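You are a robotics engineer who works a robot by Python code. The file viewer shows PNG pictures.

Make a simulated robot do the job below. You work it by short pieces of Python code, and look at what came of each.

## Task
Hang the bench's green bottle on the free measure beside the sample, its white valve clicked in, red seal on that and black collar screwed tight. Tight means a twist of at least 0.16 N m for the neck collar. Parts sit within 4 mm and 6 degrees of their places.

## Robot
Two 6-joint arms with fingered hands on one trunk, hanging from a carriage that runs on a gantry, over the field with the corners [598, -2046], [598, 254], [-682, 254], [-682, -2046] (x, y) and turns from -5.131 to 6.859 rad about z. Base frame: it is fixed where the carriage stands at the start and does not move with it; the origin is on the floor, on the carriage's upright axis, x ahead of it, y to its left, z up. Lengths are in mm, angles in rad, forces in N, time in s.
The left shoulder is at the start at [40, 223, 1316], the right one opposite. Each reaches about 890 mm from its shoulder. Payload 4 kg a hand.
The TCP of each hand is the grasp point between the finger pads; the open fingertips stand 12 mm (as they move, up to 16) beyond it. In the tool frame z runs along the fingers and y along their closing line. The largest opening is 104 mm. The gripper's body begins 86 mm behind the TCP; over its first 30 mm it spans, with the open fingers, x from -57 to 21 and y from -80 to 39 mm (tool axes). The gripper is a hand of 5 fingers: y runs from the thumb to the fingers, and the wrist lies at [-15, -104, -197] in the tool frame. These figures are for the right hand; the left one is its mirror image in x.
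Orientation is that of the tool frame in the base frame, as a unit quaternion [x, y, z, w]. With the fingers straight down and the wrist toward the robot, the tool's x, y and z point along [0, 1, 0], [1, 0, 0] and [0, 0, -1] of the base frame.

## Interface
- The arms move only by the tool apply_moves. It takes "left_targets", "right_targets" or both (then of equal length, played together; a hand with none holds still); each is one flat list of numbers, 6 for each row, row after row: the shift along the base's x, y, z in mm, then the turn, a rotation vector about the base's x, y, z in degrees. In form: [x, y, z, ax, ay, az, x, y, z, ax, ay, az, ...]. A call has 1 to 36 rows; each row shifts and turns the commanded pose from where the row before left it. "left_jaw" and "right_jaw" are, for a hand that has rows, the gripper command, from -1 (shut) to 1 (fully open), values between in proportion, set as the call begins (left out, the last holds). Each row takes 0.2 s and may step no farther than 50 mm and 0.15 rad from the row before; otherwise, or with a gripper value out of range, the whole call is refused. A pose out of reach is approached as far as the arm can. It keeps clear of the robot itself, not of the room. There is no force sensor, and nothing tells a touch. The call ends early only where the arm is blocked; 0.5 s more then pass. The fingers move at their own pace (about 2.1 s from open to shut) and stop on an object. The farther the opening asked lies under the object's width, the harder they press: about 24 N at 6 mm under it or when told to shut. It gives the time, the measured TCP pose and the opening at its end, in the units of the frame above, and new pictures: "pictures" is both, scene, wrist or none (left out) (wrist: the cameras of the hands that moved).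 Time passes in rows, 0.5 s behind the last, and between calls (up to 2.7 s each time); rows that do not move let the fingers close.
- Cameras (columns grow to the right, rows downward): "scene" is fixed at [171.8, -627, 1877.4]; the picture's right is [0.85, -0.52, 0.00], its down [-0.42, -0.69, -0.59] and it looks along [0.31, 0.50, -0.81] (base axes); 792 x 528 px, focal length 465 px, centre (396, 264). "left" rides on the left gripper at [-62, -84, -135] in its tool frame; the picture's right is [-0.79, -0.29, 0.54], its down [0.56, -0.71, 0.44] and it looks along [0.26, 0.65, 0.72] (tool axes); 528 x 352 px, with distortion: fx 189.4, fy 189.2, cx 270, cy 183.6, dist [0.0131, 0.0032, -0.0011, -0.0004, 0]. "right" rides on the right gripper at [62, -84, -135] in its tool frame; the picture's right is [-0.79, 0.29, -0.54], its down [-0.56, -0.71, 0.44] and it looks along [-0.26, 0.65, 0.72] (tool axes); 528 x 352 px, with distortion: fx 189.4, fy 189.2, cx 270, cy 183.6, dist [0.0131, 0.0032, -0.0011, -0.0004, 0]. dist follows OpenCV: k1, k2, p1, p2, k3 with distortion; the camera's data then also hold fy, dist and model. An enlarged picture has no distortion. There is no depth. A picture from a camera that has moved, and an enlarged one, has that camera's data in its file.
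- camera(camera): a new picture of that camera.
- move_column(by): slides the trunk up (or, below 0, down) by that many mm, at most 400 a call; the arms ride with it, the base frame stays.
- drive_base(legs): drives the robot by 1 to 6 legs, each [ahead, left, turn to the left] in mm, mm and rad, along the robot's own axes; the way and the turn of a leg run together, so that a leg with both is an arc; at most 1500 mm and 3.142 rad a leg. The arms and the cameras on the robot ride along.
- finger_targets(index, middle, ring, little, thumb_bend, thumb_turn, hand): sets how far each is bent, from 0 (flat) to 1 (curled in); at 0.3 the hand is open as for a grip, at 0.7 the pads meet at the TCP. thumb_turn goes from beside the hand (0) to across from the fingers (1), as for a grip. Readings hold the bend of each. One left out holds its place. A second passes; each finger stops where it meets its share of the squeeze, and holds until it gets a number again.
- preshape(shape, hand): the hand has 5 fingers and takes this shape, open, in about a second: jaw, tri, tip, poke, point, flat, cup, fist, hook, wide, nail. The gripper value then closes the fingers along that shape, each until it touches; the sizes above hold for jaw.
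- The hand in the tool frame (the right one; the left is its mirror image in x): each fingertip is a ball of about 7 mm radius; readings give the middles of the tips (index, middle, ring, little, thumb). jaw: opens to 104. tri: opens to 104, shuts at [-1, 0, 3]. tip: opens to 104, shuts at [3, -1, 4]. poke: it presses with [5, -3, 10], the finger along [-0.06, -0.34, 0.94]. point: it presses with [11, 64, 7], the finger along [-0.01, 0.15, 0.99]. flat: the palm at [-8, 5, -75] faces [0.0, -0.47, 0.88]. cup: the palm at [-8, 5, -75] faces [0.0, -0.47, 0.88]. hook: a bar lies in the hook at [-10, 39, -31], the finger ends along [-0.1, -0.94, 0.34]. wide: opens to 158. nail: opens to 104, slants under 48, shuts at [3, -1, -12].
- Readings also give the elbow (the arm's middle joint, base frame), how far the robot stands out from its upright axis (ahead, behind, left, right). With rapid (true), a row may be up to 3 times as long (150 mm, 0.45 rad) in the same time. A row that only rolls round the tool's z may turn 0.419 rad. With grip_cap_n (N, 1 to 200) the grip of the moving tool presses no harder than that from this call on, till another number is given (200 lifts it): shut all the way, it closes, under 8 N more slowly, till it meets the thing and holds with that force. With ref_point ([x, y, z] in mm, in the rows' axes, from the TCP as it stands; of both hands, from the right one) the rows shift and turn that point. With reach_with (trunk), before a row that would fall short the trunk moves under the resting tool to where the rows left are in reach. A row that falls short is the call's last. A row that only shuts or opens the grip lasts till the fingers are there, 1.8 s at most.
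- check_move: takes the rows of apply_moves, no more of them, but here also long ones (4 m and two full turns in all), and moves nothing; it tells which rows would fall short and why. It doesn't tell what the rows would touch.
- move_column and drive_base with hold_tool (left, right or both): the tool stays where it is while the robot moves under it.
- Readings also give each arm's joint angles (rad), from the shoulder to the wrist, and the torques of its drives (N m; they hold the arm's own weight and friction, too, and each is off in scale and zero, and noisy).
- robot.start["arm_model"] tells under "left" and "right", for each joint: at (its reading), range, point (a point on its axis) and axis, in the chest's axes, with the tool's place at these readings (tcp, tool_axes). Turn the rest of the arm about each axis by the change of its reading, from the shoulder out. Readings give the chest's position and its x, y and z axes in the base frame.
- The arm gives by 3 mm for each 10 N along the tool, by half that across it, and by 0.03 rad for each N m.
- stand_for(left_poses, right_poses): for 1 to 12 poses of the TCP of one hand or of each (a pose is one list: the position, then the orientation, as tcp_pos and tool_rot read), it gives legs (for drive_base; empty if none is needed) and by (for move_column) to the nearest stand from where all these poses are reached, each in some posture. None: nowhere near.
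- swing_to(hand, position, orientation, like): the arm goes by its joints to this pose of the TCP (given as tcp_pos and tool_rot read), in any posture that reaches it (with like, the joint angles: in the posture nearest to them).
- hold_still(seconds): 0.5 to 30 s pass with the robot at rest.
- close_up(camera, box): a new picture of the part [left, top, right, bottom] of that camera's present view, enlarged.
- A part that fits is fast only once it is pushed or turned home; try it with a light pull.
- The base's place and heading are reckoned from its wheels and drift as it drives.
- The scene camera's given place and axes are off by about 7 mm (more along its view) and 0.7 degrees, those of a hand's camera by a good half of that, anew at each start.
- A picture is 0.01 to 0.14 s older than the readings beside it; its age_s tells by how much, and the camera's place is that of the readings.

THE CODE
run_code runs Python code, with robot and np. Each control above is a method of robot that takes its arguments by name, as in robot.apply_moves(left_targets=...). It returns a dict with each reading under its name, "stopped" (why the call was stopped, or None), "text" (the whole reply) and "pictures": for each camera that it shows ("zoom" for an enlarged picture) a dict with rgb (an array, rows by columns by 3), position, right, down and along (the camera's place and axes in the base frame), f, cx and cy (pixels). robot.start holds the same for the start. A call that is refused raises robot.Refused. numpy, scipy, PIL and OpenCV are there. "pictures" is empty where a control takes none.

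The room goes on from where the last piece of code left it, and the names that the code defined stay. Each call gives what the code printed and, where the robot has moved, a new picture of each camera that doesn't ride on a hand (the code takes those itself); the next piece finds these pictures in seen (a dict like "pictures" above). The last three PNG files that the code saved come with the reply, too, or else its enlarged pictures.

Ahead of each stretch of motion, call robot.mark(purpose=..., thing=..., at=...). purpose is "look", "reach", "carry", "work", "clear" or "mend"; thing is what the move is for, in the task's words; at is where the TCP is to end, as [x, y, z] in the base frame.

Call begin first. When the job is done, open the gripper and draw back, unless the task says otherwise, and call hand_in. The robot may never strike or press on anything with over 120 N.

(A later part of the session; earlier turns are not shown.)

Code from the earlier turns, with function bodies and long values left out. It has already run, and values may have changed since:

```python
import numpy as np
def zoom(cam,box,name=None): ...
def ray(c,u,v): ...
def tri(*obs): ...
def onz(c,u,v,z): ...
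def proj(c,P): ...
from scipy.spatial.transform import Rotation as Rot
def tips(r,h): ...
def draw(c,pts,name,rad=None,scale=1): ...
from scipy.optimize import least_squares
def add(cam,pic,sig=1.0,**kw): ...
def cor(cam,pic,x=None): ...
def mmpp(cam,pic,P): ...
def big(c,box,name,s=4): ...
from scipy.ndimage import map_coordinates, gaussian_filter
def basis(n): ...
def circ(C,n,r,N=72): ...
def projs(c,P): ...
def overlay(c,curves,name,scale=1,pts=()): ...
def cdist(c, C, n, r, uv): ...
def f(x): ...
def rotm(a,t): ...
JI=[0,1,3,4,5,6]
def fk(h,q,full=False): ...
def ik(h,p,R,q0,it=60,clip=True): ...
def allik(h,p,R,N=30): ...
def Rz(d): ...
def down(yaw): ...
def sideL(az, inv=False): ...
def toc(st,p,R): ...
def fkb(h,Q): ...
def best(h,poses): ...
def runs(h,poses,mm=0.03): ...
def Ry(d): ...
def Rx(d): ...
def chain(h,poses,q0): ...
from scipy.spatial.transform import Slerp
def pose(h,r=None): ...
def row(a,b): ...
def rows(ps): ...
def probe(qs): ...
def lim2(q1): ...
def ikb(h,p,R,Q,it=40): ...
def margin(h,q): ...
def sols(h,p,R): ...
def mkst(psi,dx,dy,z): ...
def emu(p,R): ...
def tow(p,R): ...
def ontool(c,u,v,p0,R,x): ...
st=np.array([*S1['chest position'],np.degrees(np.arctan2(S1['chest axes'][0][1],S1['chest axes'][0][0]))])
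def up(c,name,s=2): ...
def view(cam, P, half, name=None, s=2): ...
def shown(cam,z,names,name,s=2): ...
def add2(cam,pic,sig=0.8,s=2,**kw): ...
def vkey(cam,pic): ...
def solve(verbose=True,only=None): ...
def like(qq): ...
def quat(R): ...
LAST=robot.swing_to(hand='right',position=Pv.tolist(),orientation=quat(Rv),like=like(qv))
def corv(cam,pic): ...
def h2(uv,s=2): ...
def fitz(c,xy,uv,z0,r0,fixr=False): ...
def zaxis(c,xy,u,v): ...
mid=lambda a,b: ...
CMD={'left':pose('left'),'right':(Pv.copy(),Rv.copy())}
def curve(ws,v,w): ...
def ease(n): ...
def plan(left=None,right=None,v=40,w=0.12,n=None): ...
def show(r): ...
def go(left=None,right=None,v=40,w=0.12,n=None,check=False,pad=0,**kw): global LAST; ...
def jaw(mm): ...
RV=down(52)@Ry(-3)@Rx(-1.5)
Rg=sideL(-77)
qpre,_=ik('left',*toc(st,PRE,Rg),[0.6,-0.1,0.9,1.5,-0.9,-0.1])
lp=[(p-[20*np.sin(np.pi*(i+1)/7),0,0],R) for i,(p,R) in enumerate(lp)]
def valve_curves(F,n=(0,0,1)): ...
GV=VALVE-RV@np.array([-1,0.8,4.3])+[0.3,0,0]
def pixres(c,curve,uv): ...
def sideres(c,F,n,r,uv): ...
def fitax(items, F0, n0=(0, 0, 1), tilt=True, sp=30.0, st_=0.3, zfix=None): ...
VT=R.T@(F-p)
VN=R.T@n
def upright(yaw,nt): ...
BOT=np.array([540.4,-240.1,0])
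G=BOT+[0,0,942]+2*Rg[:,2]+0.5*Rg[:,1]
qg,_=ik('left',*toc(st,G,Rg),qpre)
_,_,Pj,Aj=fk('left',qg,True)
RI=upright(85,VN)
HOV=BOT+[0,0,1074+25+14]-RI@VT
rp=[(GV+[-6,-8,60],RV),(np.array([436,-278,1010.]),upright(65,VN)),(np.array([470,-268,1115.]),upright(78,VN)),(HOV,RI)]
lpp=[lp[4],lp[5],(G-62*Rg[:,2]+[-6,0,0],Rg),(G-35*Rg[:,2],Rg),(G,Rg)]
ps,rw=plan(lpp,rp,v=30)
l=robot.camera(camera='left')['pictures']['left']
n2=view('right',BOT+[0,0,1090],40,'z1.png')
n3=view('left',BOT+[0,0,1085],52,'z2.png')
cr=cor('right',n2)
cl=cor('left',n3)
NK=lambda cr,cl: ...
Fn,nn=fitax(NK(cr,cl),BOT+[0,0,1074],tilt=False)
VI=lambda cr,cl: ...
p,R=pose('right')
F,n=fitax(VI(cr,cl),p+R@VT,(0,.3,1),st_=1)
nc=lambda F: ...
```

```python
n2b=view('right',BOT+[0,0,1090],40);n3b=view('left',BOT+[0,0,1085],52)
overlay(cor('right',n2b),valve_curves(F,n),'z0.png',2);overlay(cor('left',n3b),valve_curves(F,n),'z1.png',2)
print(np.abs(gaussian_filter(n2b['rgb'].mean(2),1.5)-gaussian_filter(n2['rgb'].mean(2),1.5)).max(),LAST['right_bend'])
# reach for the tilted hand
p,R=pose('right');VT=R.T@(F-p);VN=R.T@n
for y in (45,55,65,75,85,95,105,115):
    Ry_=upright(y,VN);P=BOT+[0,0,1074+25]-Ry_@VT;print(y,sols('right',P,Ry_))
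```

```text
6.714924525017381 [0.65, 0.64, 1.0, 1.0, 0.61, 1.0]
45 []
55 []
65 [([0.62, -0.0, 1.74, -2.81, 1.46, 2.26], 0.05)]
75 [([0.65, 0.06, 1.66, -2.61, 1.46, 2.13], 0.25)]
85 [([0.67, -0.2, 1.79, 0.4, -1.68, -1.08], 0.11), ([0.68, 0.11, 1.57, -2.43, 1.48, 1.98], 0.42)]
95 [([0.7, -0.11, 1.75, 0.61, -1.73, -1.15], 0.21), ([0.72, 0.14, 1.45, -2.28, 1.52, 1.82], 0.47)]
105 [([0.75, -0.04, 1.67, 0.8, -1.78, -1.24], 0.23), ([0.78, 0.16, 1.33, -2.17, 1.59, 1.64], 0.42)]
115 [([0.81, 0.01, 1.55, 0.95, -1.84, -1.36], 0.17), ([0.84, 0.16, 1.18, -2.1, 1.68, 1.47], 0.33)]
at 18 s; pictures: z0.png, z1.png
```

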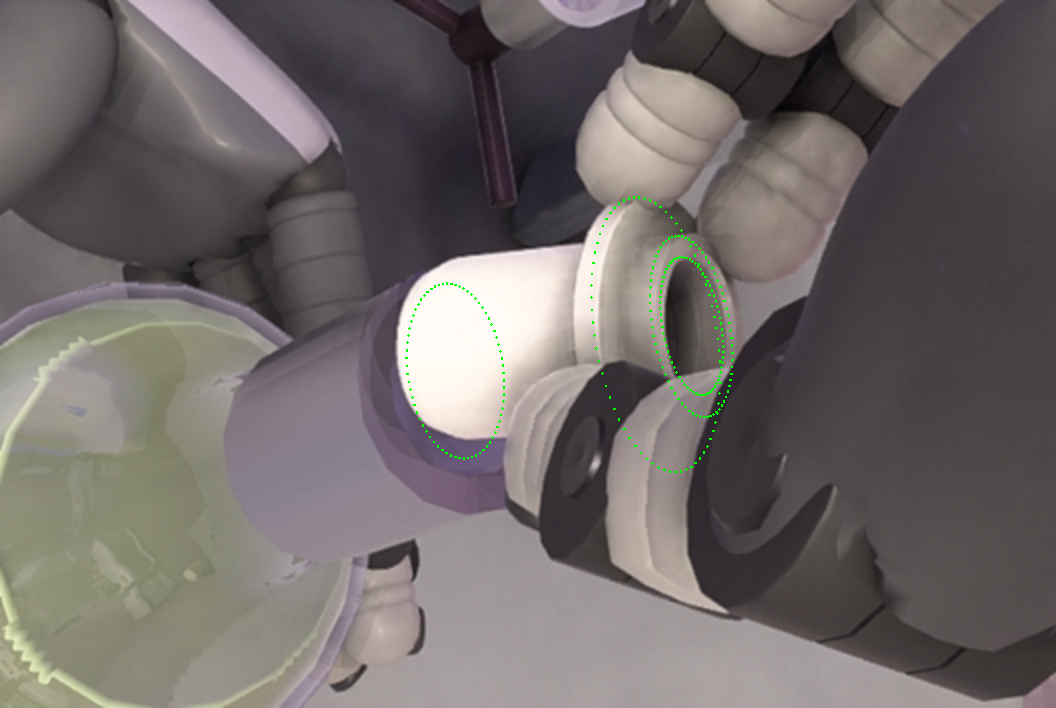

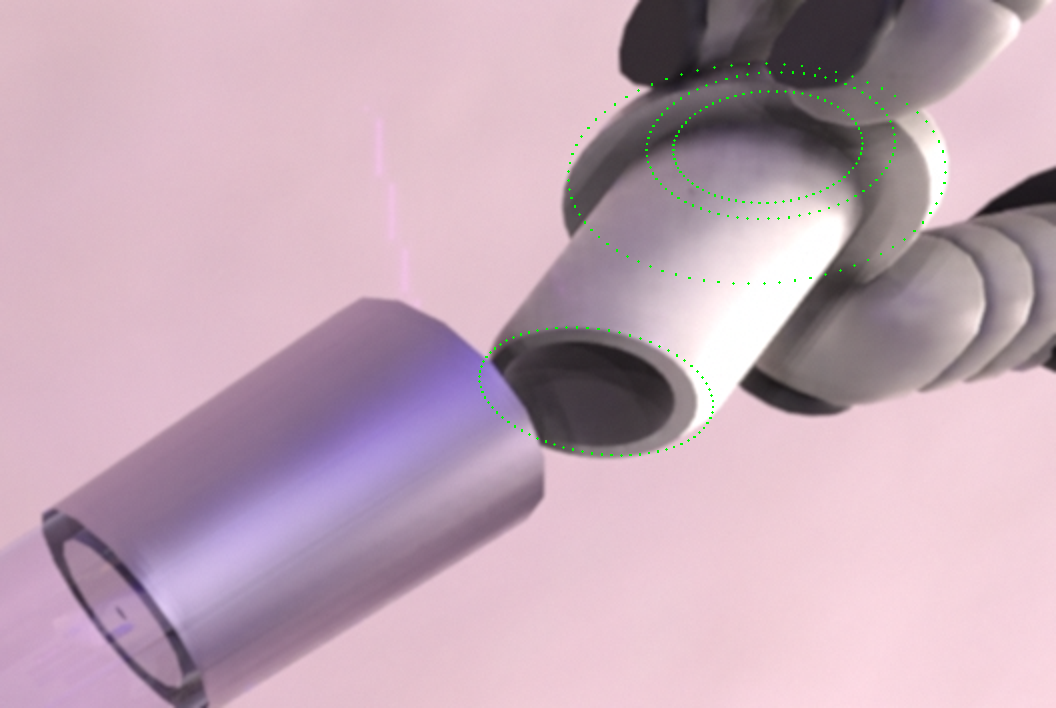

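```python
VI=lambda cr,cl:[(cr,5,7.25,h2([(688,257),(666,310),(722,310),(672,365),(728,355)])),(cr,1,14.5,h2([(598,300),(610,235),(603,355)])),(cr,-1,14.5,h2([(575,300),(590,235),(578,355)])),
 (cr,-25.1,8.9,h2([(397,345),(412,290),(412,405)])),(cr,None,9.7,h2([(480,254),(570,243),(495,437)])),
 (cl,-25.1,7.25,h2([(580,341),(673,400),(600,446),(640,358),(650,432)])),(cl,-25.1,8.9,h2([(580,328),(697,400),(610,458),(660,350),(520,339)])),(cl,None,9.7,h2([(570,238),(520,310),(760,352),(840,245)])),(cl,-1,14.5,h2([(565,205),(600,140),(928,190),(905,255)]))]
F,n=fitax(VI(cr,cl),F,n,st_=1)
p,R=pose('right');VT=R.T@(F-p);VN=R.T@n;print(VT,VN,F-25.1*n)
def rot_between(a,b):
    ax=np.cross(a,b);s=np.linalg.norm(ax);return Rot.from_rotvec(ax/max(s,1e-9)*np.arctan2(s,a@b)).as_matrix()
def place(h,Fnow,nnow,Fgoal,ngoal=(0,0,1),frac=1.0):
    # commanded pose that takes a held point and axis to a goal
    D=Rot.from_rotvec(Rot.from_matrix(rot_between(np.array(nnow,float),np.array(ngoal,float))).as_rotvec()*frac).as_matrix();p,R=CMD[h]
    return (np.array(Fnow)+(np.array(Fgoal)-Fnow)*frac+D@(p-Fnow),D@R)
tip=F-25.1*n;goal=Fn+[0,0,4.5]
ws=[place('right',tip,n,goal+[0,0,2*np.sin(np.pi*f)],frac=f) for f in (.33,.66,1)];print(ws[-1][0])
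robot.mark(purpose='mend',thing='white valve',at=ws[-1][0].tolist())
go(right=ws,w=0.09);print(LAST['right_fingertips'])
n4=view('right',Fn+[0,0,12],36);n5=view('left',Fn+[0,0,5],48)
p,R=pose('right');F=p+R@VT;n=R@VN;print(F,n)
overlay(cor('right',n4),valve_curves(F,n)+nc(Fn),'z0.png',2);overlay(cor('left',n5),valve_curves(F,n)+nc(Fn),'z1.png',2)
```

```text
F [ 544.63 -239.15 1106.34] tilt deg [22.78  6.51] rms px 4.03 sd [0.2  0.36 0.29] [0.67 0.48]
[-5.05  0.44 11.39] [-0.45  0.17 -0.87] [ 534.65 -242.   1083.48]
[ 531.09 -239.46 1110.27]
left at [ 541.8 -241.2  940.7] err [ 0.46  0.74 -1.3 ] rot err [ 0.06 -0.05 -0.08] open 103.5 q [ 0.65 -0.21  0.74  1.54 -0.85 -0.22]
right at [ 531.6 -241.5 1111.1] err [ 0.51 -2.04  0.83] rot err [ 0.03 -0.2  -0.09] open 18.7 q [ 0.69  0.1   1.58 -2.46  1.5   1.99]
t 19.2 stopped None chest [-107.4, -321.7, 1316.2]
[[7.5, 13.5, 4.1], [-10.3, 15.8, 4.0], [-27.6, -4.1, -65.5], [-43.6, -7.2, -70.2], [-0.2, -19.5, 3.2]]
[ 541.42 -240.17 1103.53] [-0. -0.  1.]
at 19 s; pictures: scene, z0.png, z1.png
```

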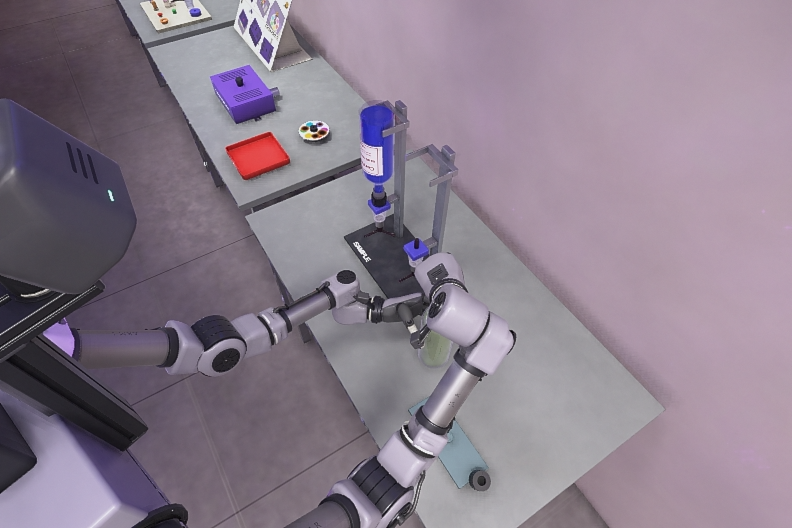

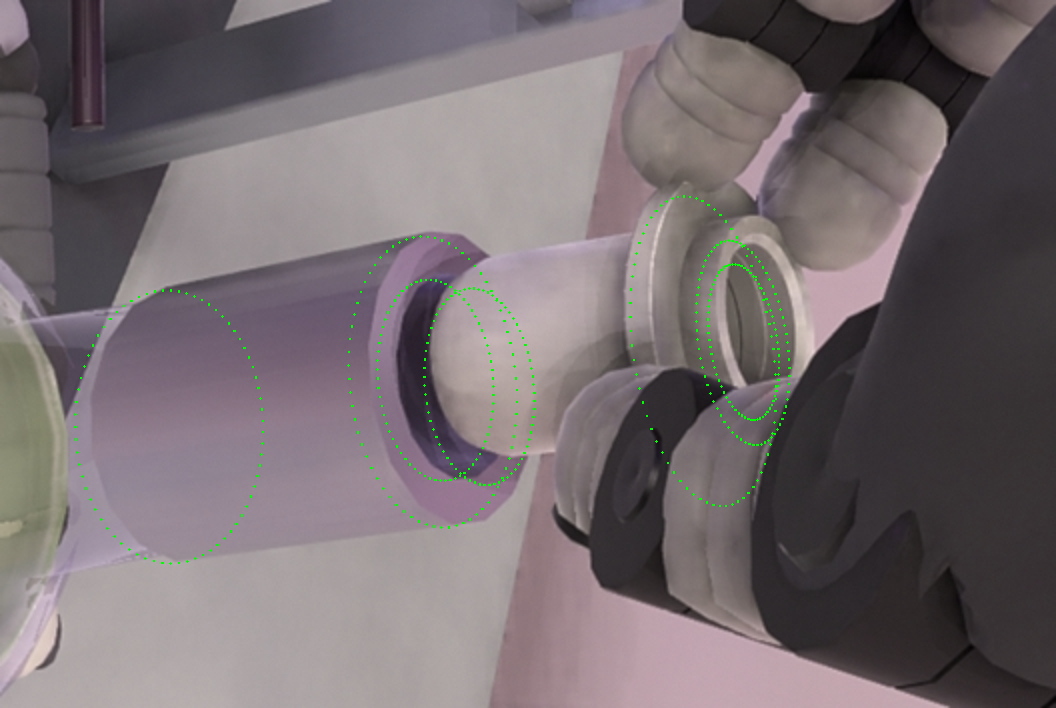

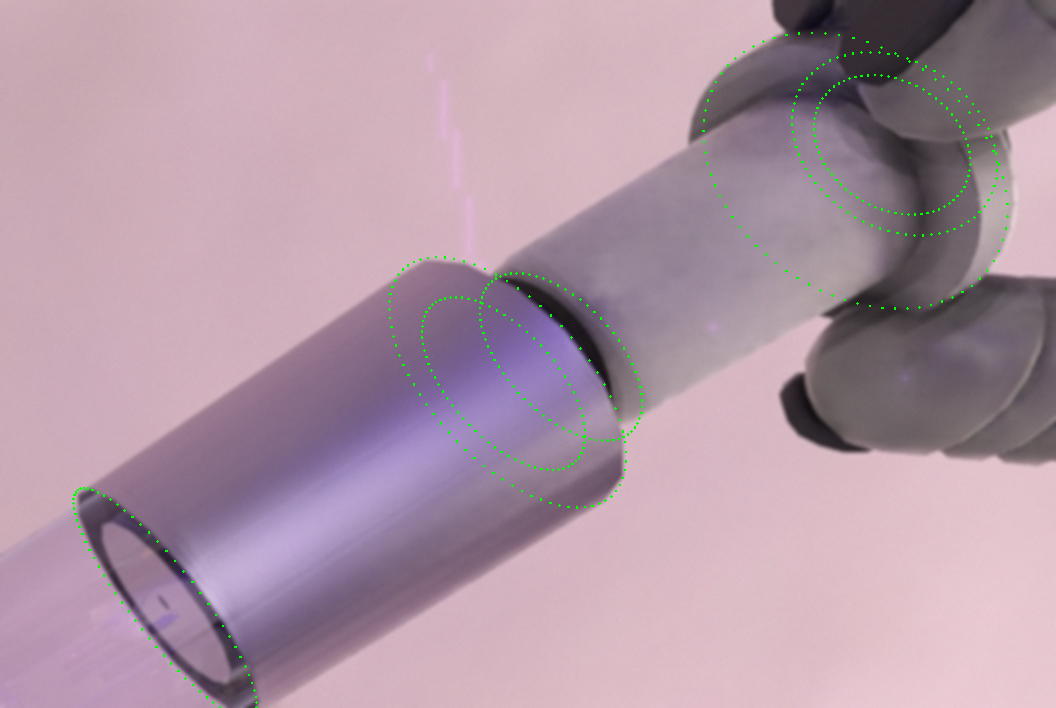

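```python
def shift(c,d): c=dict(c);c['position']=c['position']+d;return c
def tie(c,items,Fn,sp=(2,2,2)):
    Fx,_=fitax([(c,)+i for i in items],Fn,tilt=False,sp=list(sp));return shift(c,Fn-Fx)
nR=[(0,14.6,h2([(370,360),(385,275),(430,232),(470,245),(385,450),(420,505),(480,521),(520,470)])),(0,10.1,h2([(399,360),(420,290),(415,430),(465,477),(497,462),(445,274)])),(None,14.6,h2([(200,280),(330,250),(250,550),(400,531)])),(-35.5,14.6,h2([(90,420),(110,335),(115,510)]))]
nL=[(0,14.6,h2([(430,261),(480,268),(540,305),(590,365),(622,440),(623,480)])),(None,14.6,h2([(390,282),(150,448),(590,510),(300,680)])),(-35.5,14.6,h2([(80,510),(120,590),(190,670)]))]
cr=tie(cor('right',n4),nR,Fn,(.5,.5,.5));cl=tie(cor('left',n5),nL,Fn,(.3,.3,.3))
def VI(L=25.1,rs=9.7,re=8.9,fb=-1,ft=1,rf=14.5,top=5):
  return [(cr,-L,re,h2([(431,360),(450,295),(445,420)])),(cr,None,rs,h2([(520,252),(620,236),(530,455)])),(cr,fb,rf,h2([(626,300),(640,220),(630,355)])),(cr,ft,rf,h2([(652,290),(665,215),(657,355)])),
  (cr,top,7.25,h2([(748,233),(717,290),(730,360),(792,320)])),(cr,top,9.5,h2([(750,215),(812,320),(697,290)])),
  (cl,None,rs,h2([(520,250),(680,150),(660,405),(820,318)])),(cl,-L,7.25,h2([(540,285),(585,325),(608,375)])),(cl,fb,rf,h2([(690,130),(715,85),(978,210),(960,285)])),(cl,ft,rf,h2([(1014,190),(1000,255)]))]
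def f(x):
    n=np.array([x[3],x[4],1]);n/=np.linalg.norm(n);F=x[:3]
    return np.concatenate([sideres(c,F,n,rad,uv) if o is None else pixres(c,circ(F+o*n,n,rad,120),uv) for c,o,rad,uv in VI(x[5],x[6],x[7],-x[8],x[8],x[9],x[10])]+[(x[5:]-[25.1,9.7,8.9,1.2,14.5,5])/.7])
s=least_squares(f,np.r_[F,0,0,25.1,9.7,8.9,1,14.5,5],loss='soft_l1',x_scale=[1,1,1,.03,.03]+[1]*6);print(s.x,np.sqrt(np.mean(s.fun**2)))
F=s.x[:3];n=np.array([s.x[3],s.x[4],1]);n/=np.linalg.norm(n);VD=s.x[5:]
def valve_curves(F,n=(0,0,1)):
    n=np.array(n,float);return [circ(F+VD[3]*n,n,VD[4]),circ(F-VD[3]*n,n,VD[4]),circ(F+VD[5]*n,n,9.5),circ(F+VD[5]*n,n,7.25),circ(F-VD[0]*n,n,VD[2])]
print('tip-neck',F-VD[0]*n-Fn,'tilt',np.degrees(n[:2]))
overlay(cr,valve_curves(F,n)+nc(Fn),'z0.png',2);overlay(cl,valve_curves(F,n)+nc(Fn),'z1.png',2)
```

```text
F [ 541.14 -238.51 1075.23] tilt deg [0. 0.] rms px 1.12 sd [0.34 0.24 0.35] [17.19 17.19]
F [ 541.56 -239.29 1073.17] tilt deg [0. 0.] rms px 1.75 sd [0.38 0.39 0.27] [17.19 17.19]
[ 540.2  -238.78 1103.46   -0.02   -0.04   26.18    9.84    9.95    1.39   13.9     4.55] 1.7098415558120887
tip-neck [-0.36  0.84  4.49] tilt [-1.4 -2.2]
at 19 s; pictures: z0.png, z1.png
```

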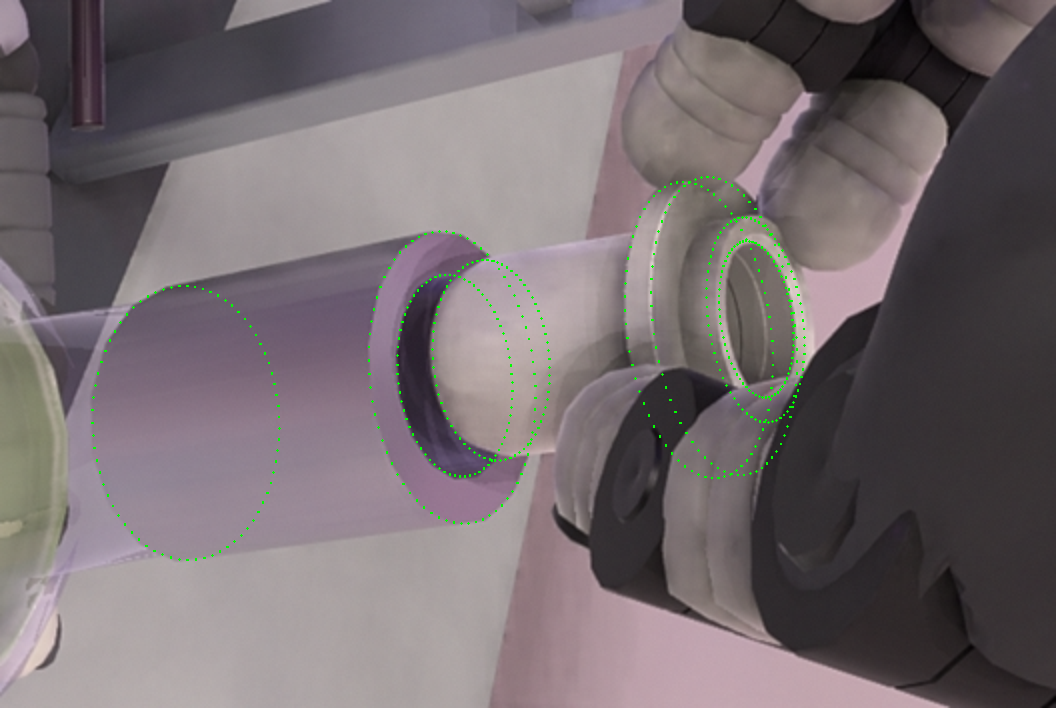

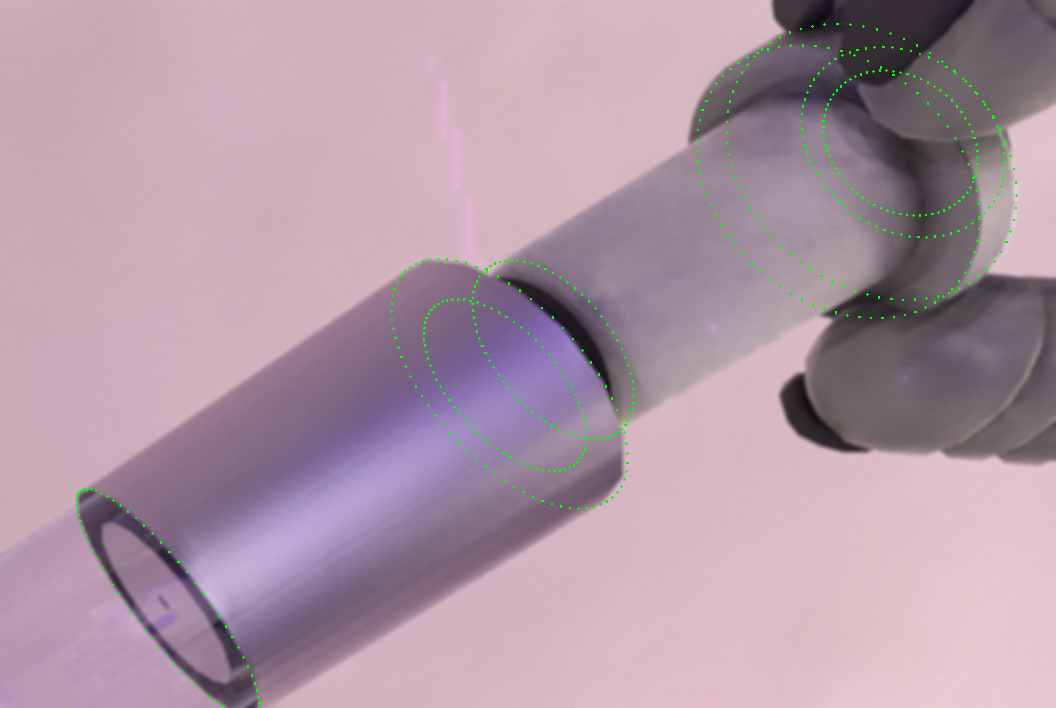

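```python
tip=F-VD[0]*n
w1=place('right',tip,n,Fn+[0,0,3]);w2=(w1[0]-[0,0,13],w1[1])
robot.mark(purpose='carry',thing='white valve',at=w2[0].tolist())
go(right=[w1,(w1[0]-[0,0,2],w1[1]),w2],v=3,w=0.03);print(LAST['right_fingertips'],LAST['right_joint torques'])
n6=view('right',Fn+[0,0,8],36);n7=view('left',Fn+[0,0,2],48)
F=Fn+[0,0,VD[0]-10]
overlay(cor('right',n6),[],'z0.png',2);overlay(shift(cor('left',n7),cl['position']-cor('left',n5)['position']),valve_curves(F)[:2]+nc(Fn)[::2],'z1.png',2)
```

```text
left at [ 541.6 -241.2  940.6] err [ 0.26  0.74 -1.4 ] rot err [ 0.06 -0.05 -0.08] open 103.5 q [ 0.65 -0.21  0.74  1.54 -0.85 -0.22]
right at [ 531.6 -239.2 1096.8] err [-0.66 -0.17  0.75] rot err [ 0.06 -0.21 -0.15] open 18.7 q [ 0.69  0.09  1.55 -2.49  1.52  1.97]
t 21.0 stopped None chest [-107.5, -321.7, 1316.2]
[[7.5, 13.5, 4.1], [-10.3, 15.8, 4.0], [-27.6, -4.1, -65.5], [-43.6, -7.2, -70.2], [-0.2, -19.5, 3.2]] [16.92, 0.34, -0.05, 5.37, 1.15, -0.81, 0.05]
at 21 s; pictures: scene, z0.png, z1.png
```

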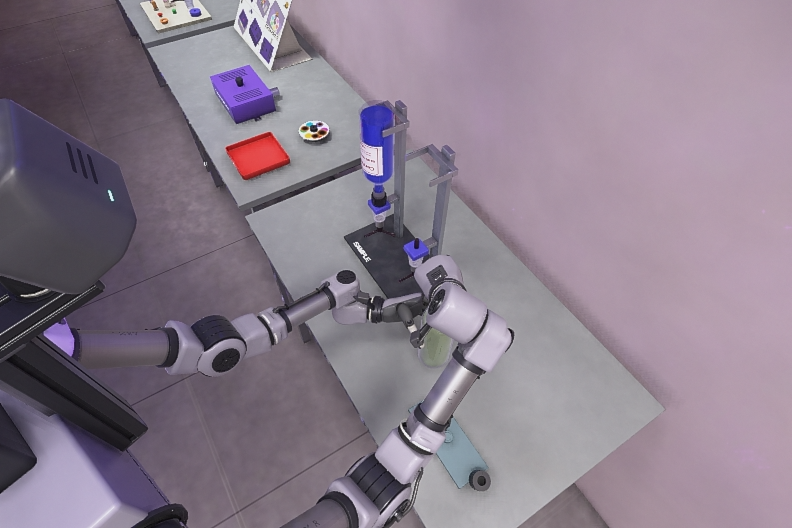

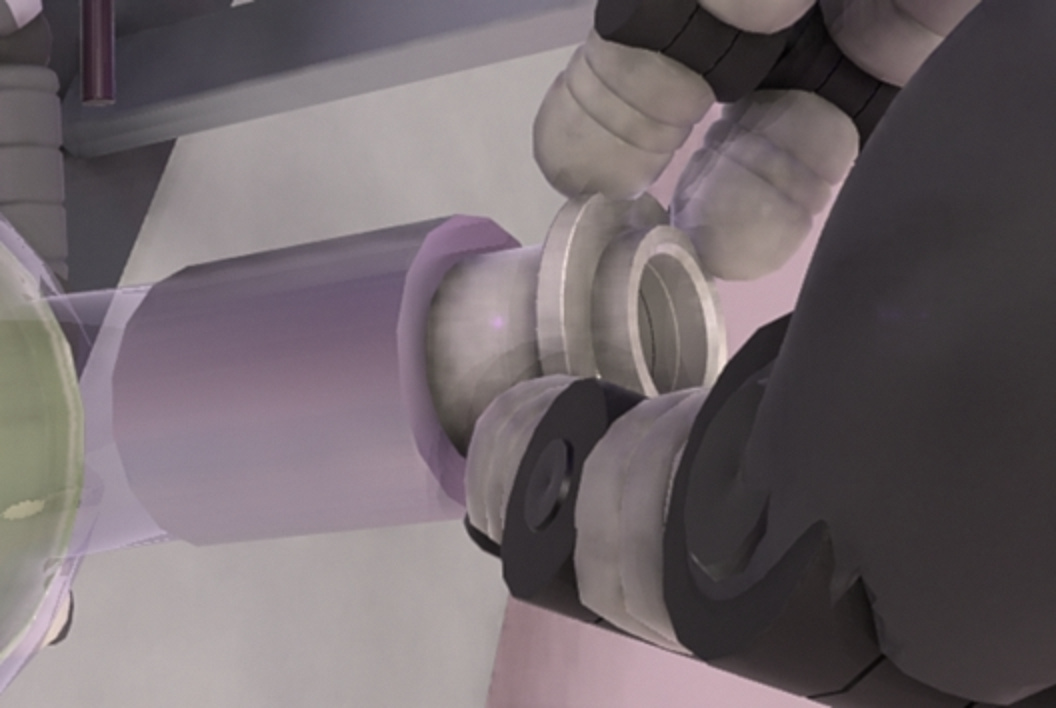

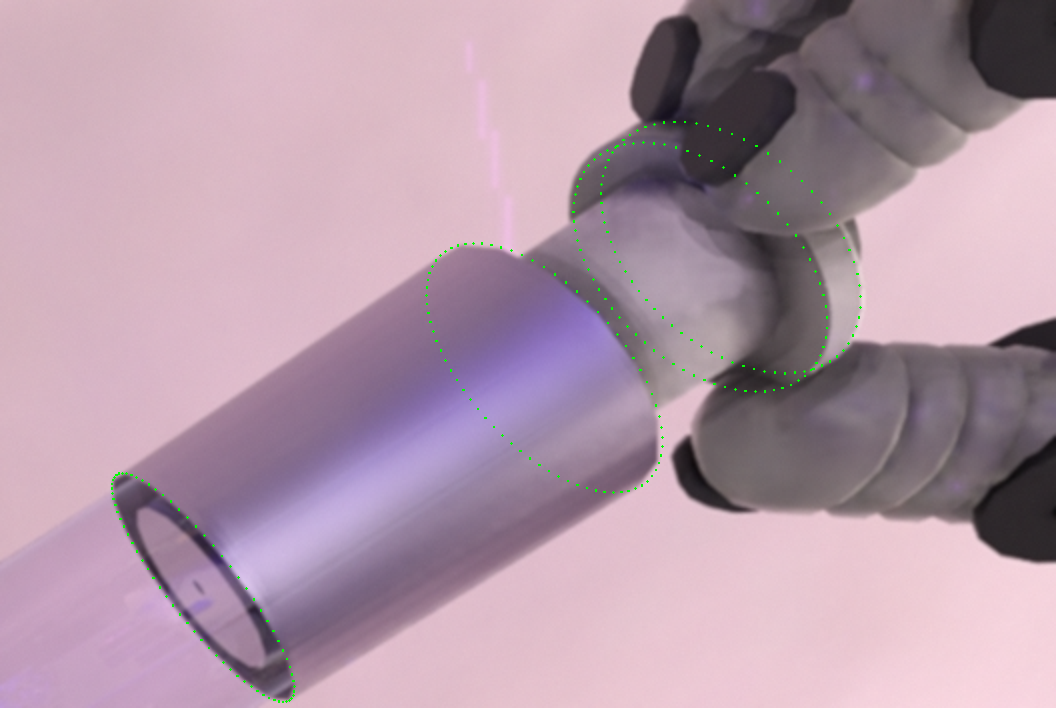

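```python
p,R=CMD['right'];robot.mark(purpose='carry',thing='white valve',at=(p-[0,0,7]).tolist())
go(right=[(p-[0,0,7],R)],n=3)
robot.mark(purpose='reach',thing='green bottle',at=G.tolist())
go(left=[CMD['left']],right=[CMD['right']],n=1,right_jaw=jaw(42),left_jaw=-1)
print(LAST['left_fingertips'],LAST['left_bend'],LAST['left_joint torques'],LAST['right_fingertips'])
n6=view('right',Fn+[0,0,4],36);n7=view('left',Fn+[0,0,-6],48)
dL=cl['position']-cor('left',n5)['position']
overlay(cor('right',n6),[],'z0.png',2);overlay(shift(cor('left',n7),dL),valve_curves(Fn+[0,0,VD[3]])[:2]+nc(Fn)[::2],'z1.png',2)
l=robot.camera(camera='left')['pictures']['left'];up(l,'z2.png')
```

```text
left at [ 541.6 -241.2  940.6] err [ 0.26  0.74 -1.4 ] rot err [ 0.06 -0.05 -0.08] open 103.5 q [ 0.65 -0.21  0.74  1.54 -0.85 -0.22]
right at [ 533.3 -239.6 1089.6] err [ 1.04 -0.57  0.55] rot err [ 0.06 -0.21 -0.15] open 18.7 q [ 0.68  0.09  1.54 -2.49  1.5   1.96]
t 21.9 stopped None chest [-107.5, -321.7, 1316.2]
left at [ 541.7 -241.7  940.8] err [ 0.36  0.24 -1.2 ] rot err [ 0.19 -0.15 -0.08] open 72.0 q [ 0.65 -0.21  0.74  1.55 -0.85 -0.22]
right at [ 533.5 -239.7 1089.7] err [ 1.24 -0.67  0.65] rot err [ 0.06 -0.21 -0.15] open 42.4 q [ 0.68  0.09  1.54 -2.49  1.5   1.96]
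t 24.0 stopped None chest [-107.3, -321.8, 1316.2]
[[-8.8, 43.3, 3.9], [10.1, 43.8, 4.1], [29.7, 43.6, 0.1], [52.3, 42.1, -12.5], [0.3, -45.3, 3.1]] [0.42, 0.42, 0.42, 0.44, 0.44, 0.99] [19.55, -3.9, -0.17, 7.88, 0.96, -0.1, 0.16] [[8.4, 27.5, 4.2], [-10.0, 28.3, 3.5], [-26.3, -7.3, -55.7], [-41.9, -9.2, -62.4], [-0.6, -29.2, 3.8]]
at 24 s; pictures: scene, z0.png, z1.png, z2.png
```

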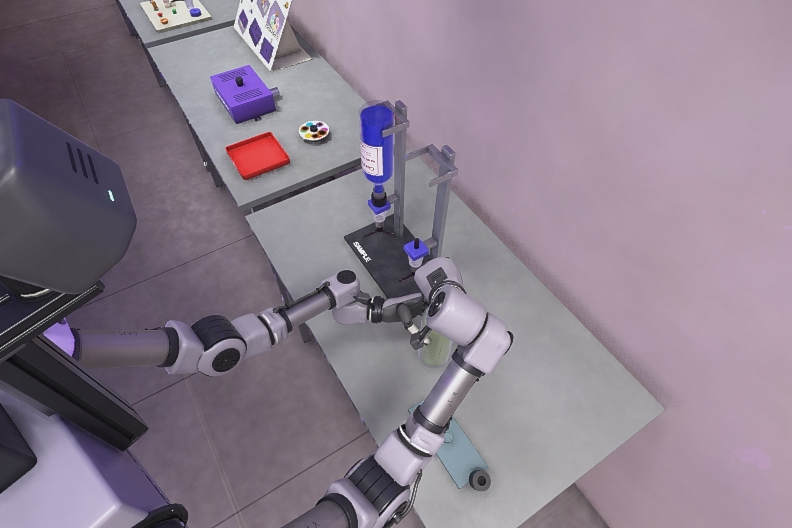

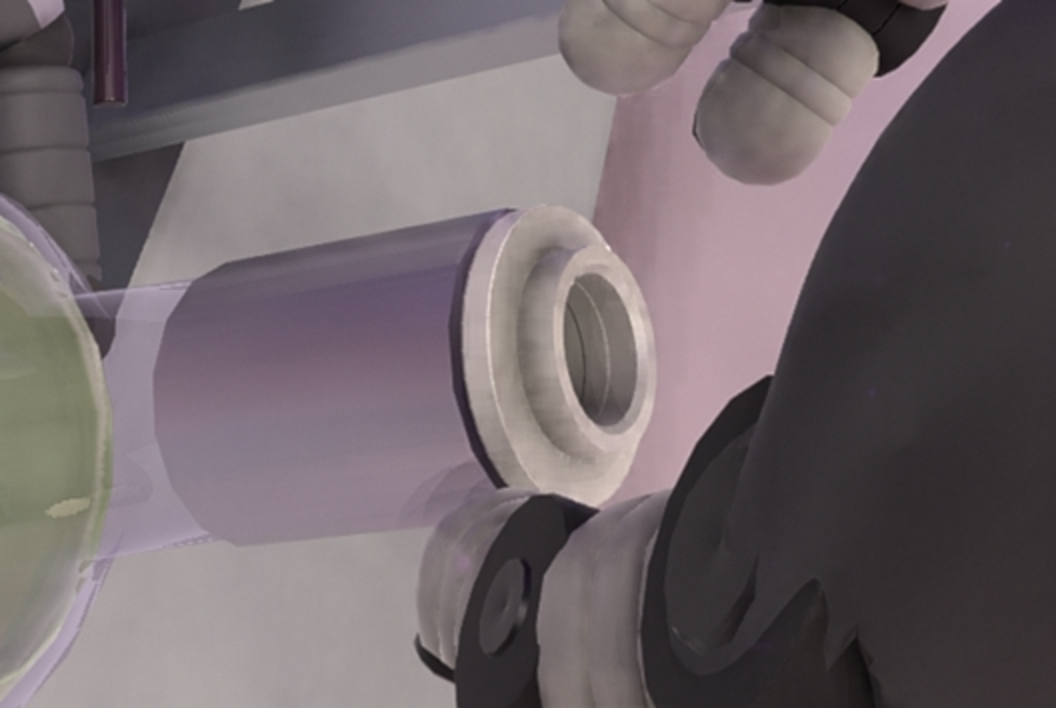

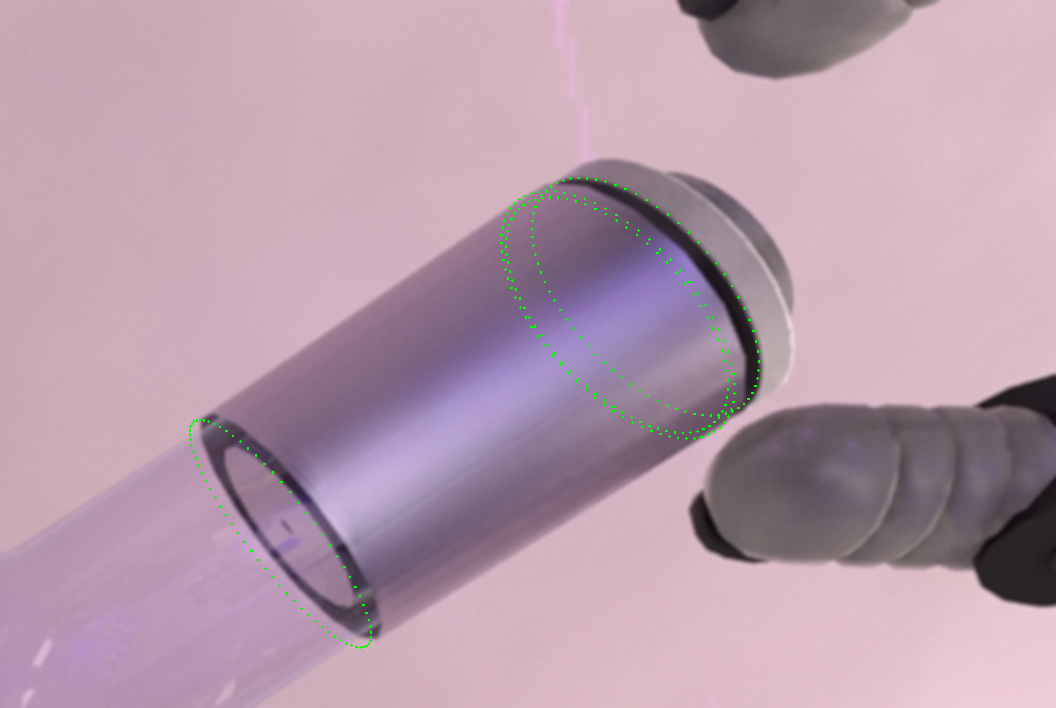

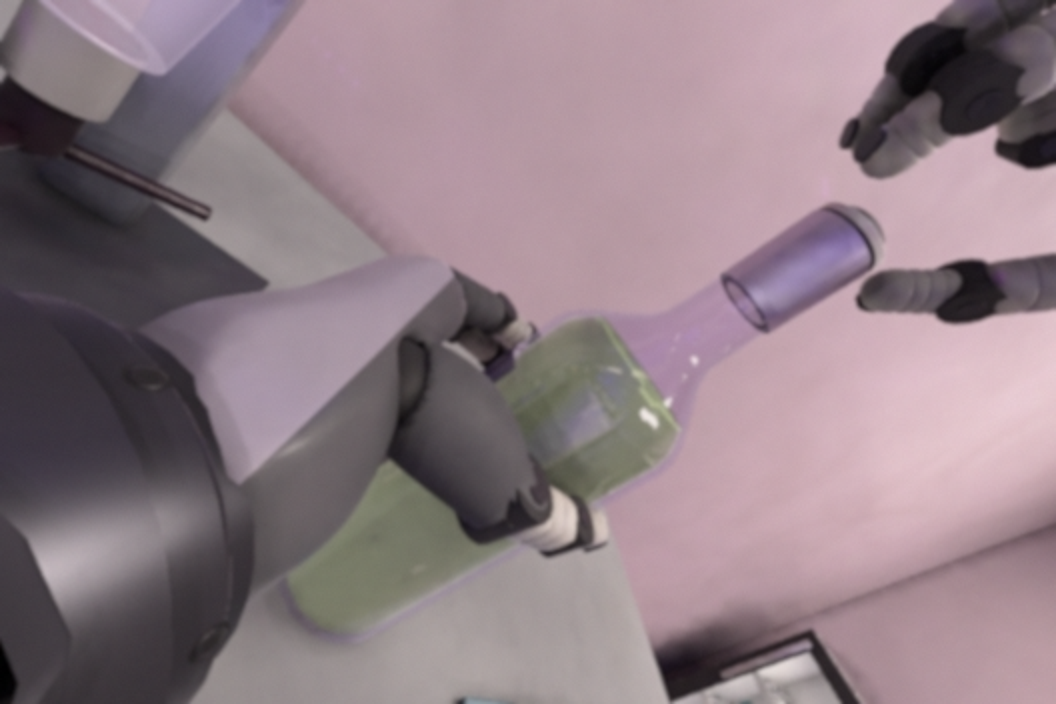

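```python
NECK=np.array([541.3,-238.8,1074.0]);RP=down(80)
P0=NECK+[0,0,29]-RP@np.array([-1.3,1.8,0])
robot.mark(purpose='work',thing='white valve',at=(P0-[0,0,18]).tolist())
p,R=CMD['right'];Rm=Slerp([0,1],Rot.from_matrix([R,RP]))(0.3).as_matrix()
go(right=[(p+[2,0,10],Rm),(P0,RP)],v=10,w=0.11)
go(right=[(P0,RP)],n=1,right_jaw=-1,grip_cap_n=15)
print(LAST['right_fingertips'],LAST['right_joint torques']);TQ0=np.array(LAST['right_joint torques'])
n6=view('right',NECK+[0,0,10],36);n7=view('left',NECK+[0,0,8],48)
overlay(cor('right',n6),nc(NECK)[::2],'z0.png',2,tips(LAST,'right')[[0,1,4]]);overlay(cor('left',n7),nc(NECK)[::2],'z1.png',2,tips(LAST,'right')[[0,1,4]])
```

```text
left at [ 541.7 -241.7  940.8] err [ 0.36  0.24 -1.2 ] rot err [ 0.19 -0.15 -0.08] open 71.9 q [ 0.65 -0.21  0.74  1.55 -0.85 -0.23]
right at [ 539.8 -241.3 1103.7] err [ 0.09 -0.95  0.7 ] rot err [0.01 0.11 0.13] open 42.4 q [ 0.96  0.08  1.11 -2.5   1.75  2.21]
t 25.7 stopped None chest [-107.4, -321.8, 1316.1]
left at [ 541.8 -241.7  940.8] err [ 0.46  0.24 -1.2 ] rot err [ 0.14 -0.21 -0.26] open 72.5 q [ 0.65 -0.21  0.74  1.55 -0.85 -0.23]
right at [ 540.1 -241.4 1103.9] err [ 0.39 -1.05  0.9 ] rot err [ 0.11 -0.01  0.13] open 0.1 q [ 0.96  0.08  1.12 -2.5   1.74  2.21]
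t 28.0 stopped None chest [-107.3, -321.8, 1316.2]
[[6.1, 4.2, 4.4], [-9.1, 3.1, 3.3], [-26.3, -7.3, -55.7], [-41.9, -9.2, -62.4], [-0.8, -6.6, 2.9]] [20.24, 0.33, -0.07, 5.94, 1.21, -0.39, 0.05]
at 28 s; pictures: scene, z0.png, z1.png
```

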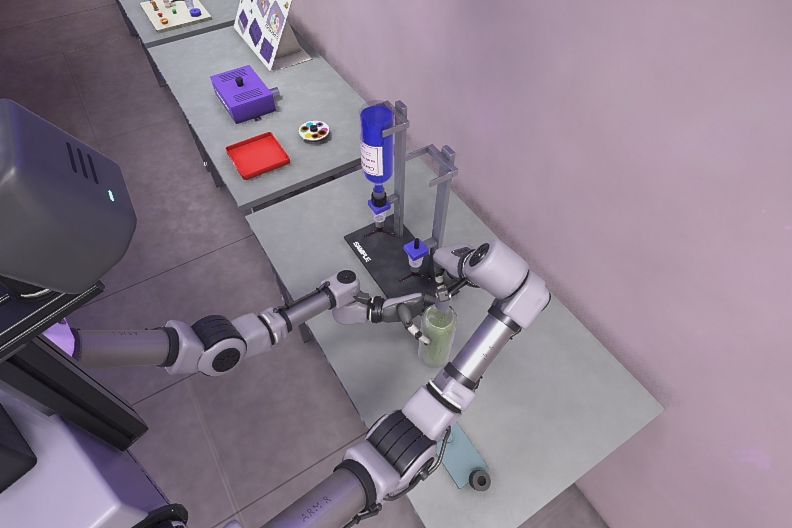

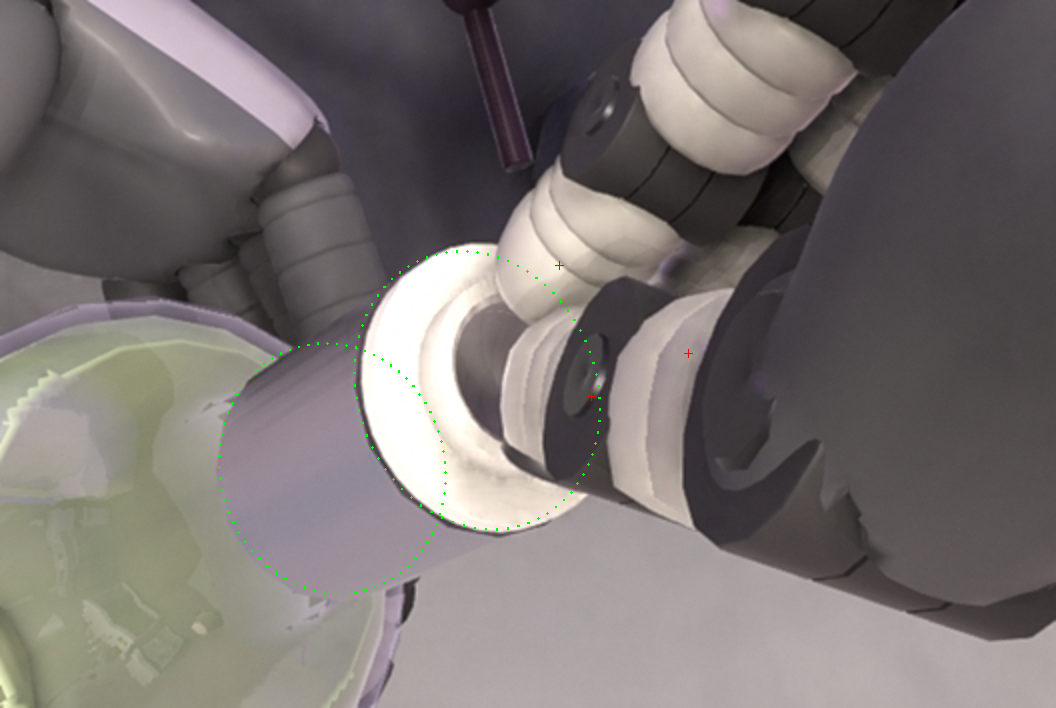

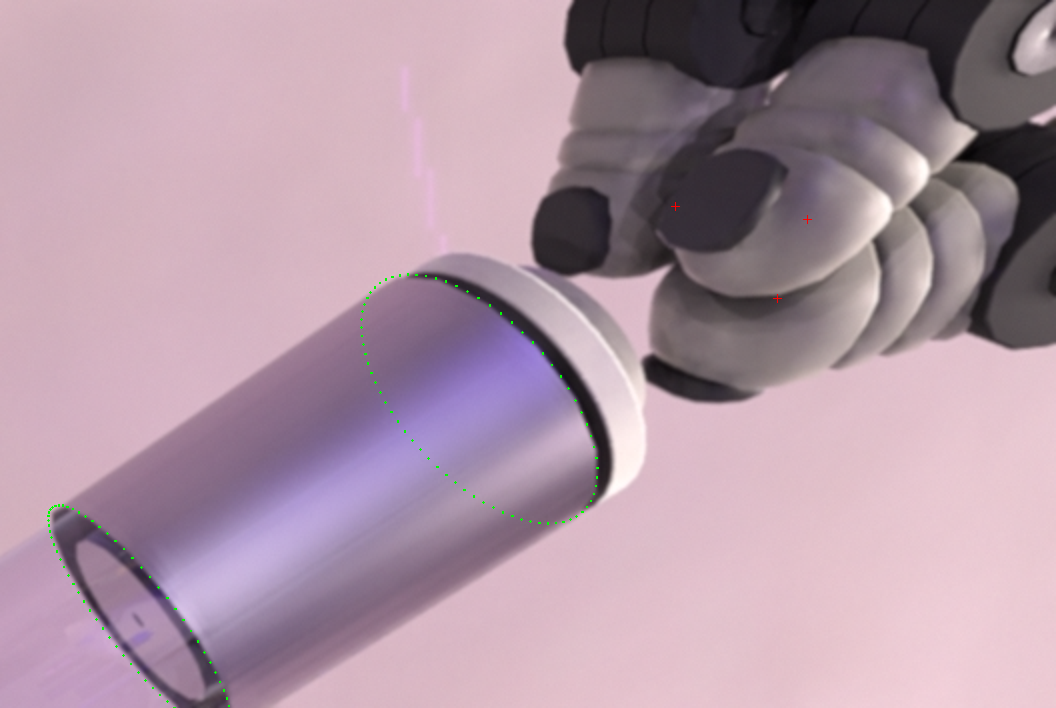

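```python
P1=P0+[0,2.2,0]
robot.mark(purpose='work',thing='white valve',at=[P1[0],P1[1],1085])
go(right=[(P1-[0,0,7],RP),(P1-[0,0,18],RP)],v=3.5)
def wrench(h,dtau,r=None):
    r=r or LAST;qq=np.array(r[h+'_joint angles'])[JI];p,R,P,A=fk(h,qq,True);J=np.cross(A,p-P)/1000
    f=np.linalg.lstsq(J/np.array([1,1,.7,.3,.3,.2])[:,None],-np.array(dtau)[JI]/np.array([1,1,.7,.3,.3,.2]),rcond=None)[0];return Rz(st[3])@f
print(LAST['right_fingertips'],LAST['right_joint torques'],'force on hand',wrench('right',np.array(LAST['right_joint torques'])-TQ0))
n7=view('left',NECK+[0,0,3],40);overlay(cor('left',n7),nc(NECK)[::2],'z1.png',2)
n6=view('right',NECK+[0,0,5],36,'z0.png')
```

```text
left at [ 540.7 -240.8  941.5] err [-0.64  1.14 -0.5 ] rot err [ 0.3  -0.14 -0.19] open 72.2 q [ 0.65 -0.21  0.74  1.55 -0.85 -0.22]
right at [ 540.5 -235.9 1092.5] err [0.79 2.25 7.5 ] rot err [ 0.56 -0.16  0.13] open 0.1 q [ 0.95  0.07  1.11 -2.5   1.72  2.19]
t 29.9 stopped None chest [-106.9, -321.7, 1316.3]
[[6.0, 1.9, 3.6], [-10.3, 0.0, 1.5], [-26.9, -4.7, -65.8], [-42.9, -6.4, -70.4], [-1.5, -5.3, 1.6]] [12.26, 2.53, -0.03, 2.45, -0.97, 0.11, -0.17] force on hand [-1.6   1.63 13.04]
at 30 s; pictures: scene, z1.png, z0.png
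```

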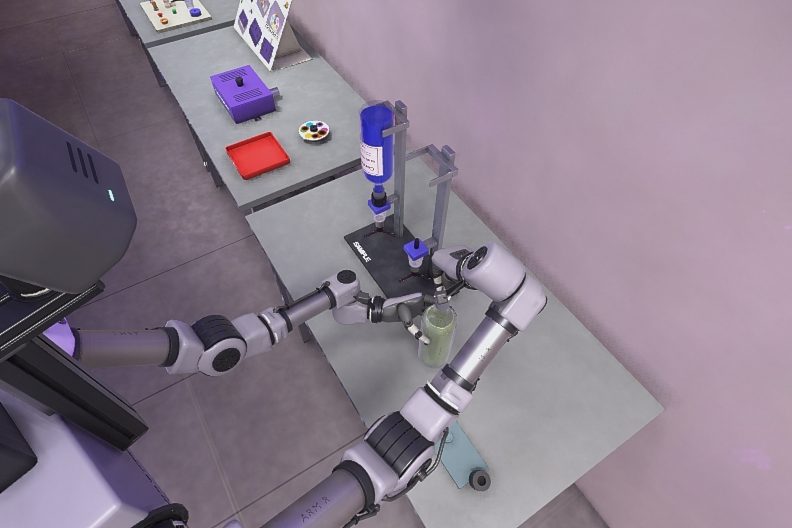

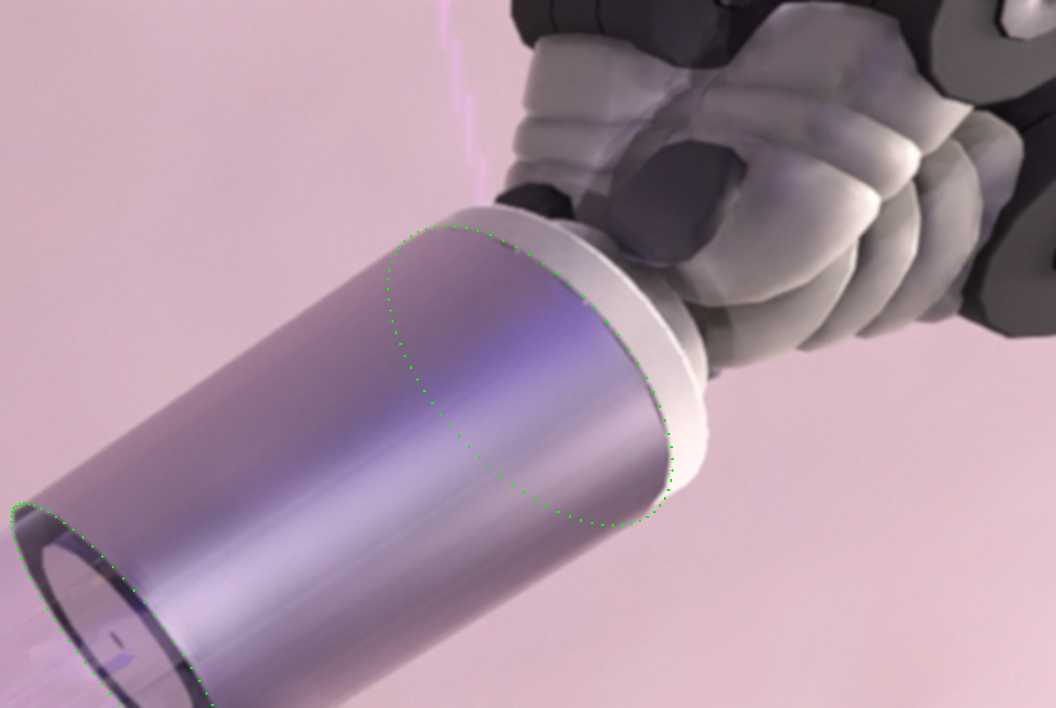

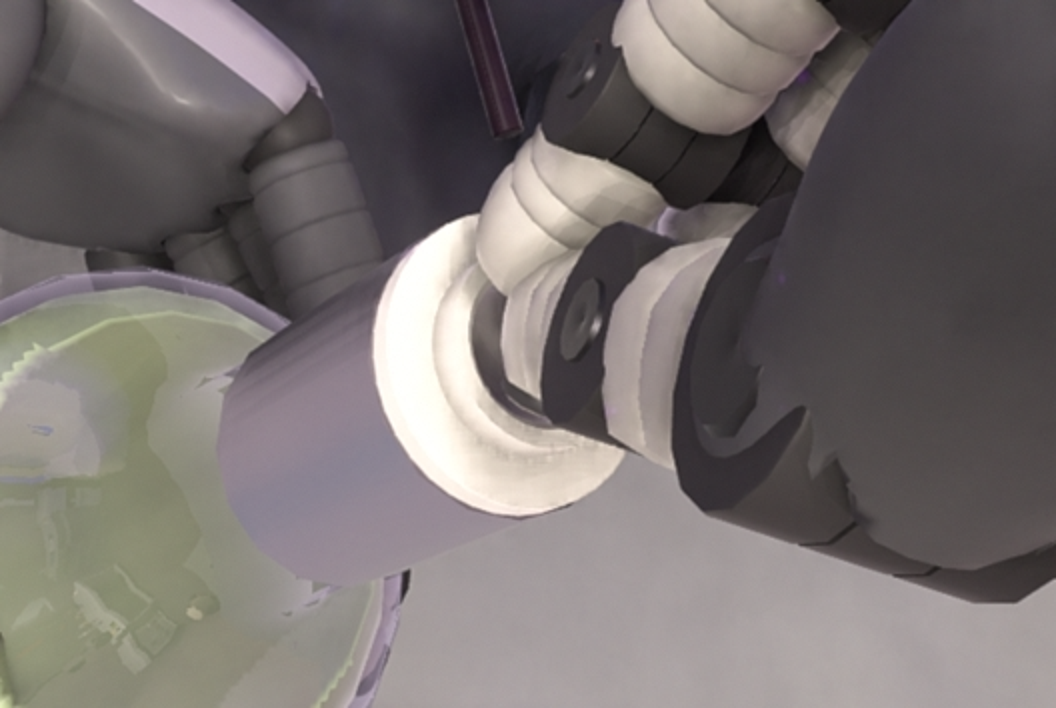

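```python
go(right=[(P1-[0,0.5,21.5],RP)],n=2)
print(LAST['right_fingertips'],'force on hand',wrench('right',np.array(LAST['right_joint torques'])-TQ0))
robot.mark(purpose='clear',thing='white valve',at=(P1+[0,0,4]).tolist())
go(right=[(P1+[0,0,4],RP)],n=4,right_jaw=jaw(30))
n7=view('left',NECK+[0,0,3],40);overlay(cor('left',n7),nc(NECK)[::2],'z1.png',2)
n6=view('right',NECK+[0,0,5],36,'z0.png')
```

```text
left at [ 540.9 -240.7  941.5] err [-0.44  1.24 -0.5 ] rot err [ 0.19 -0.15 -0.08] open 72.9 q [ 0.65 -0.21  0.74  1.55 -0.85 -0.22]
right at [ 540.6 -235.6 1092.3] err [ 0.89  3.05 10.8 ] rot err [ 0.78 -0.3   0.13] open 0.1 q [ 0.94  0.08  1.11 -2.49  1.72  2.19]
t 30.8 stopped None chest [-105.7, -321.1, 1316.4]
[[6.0, 1.9, 3.6], [-10.3, 0.0, 1.5], [-26.9, -4.7, -65.8], [-42.9, -6.4, -70.4], [-1.5, -5.3, 1.6]] force on hand [-2.26  1.94 18.16]
left at [ 540.2 -240.7  941.5] err [-1.14  1.24 -0.5 ] rot err [ 0.2  -0.27  0.03] open 72.2 q [ 0.65 -0.21  0.74  1.55 -0.85 -0.23]
right at [ 539.6 -238.2 1107.7] err [-0.11 -0.05  0.7 ] rot err [0.   0.   0.02] open 31.6 q [ 0.97  0.08  1.11 -2.5   1.75  2.21]
t 32.1 stopped None chest [-106.3, -321.9, 1317.3]
at 32 s; pictures: scene, z1.png, z0.png
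```

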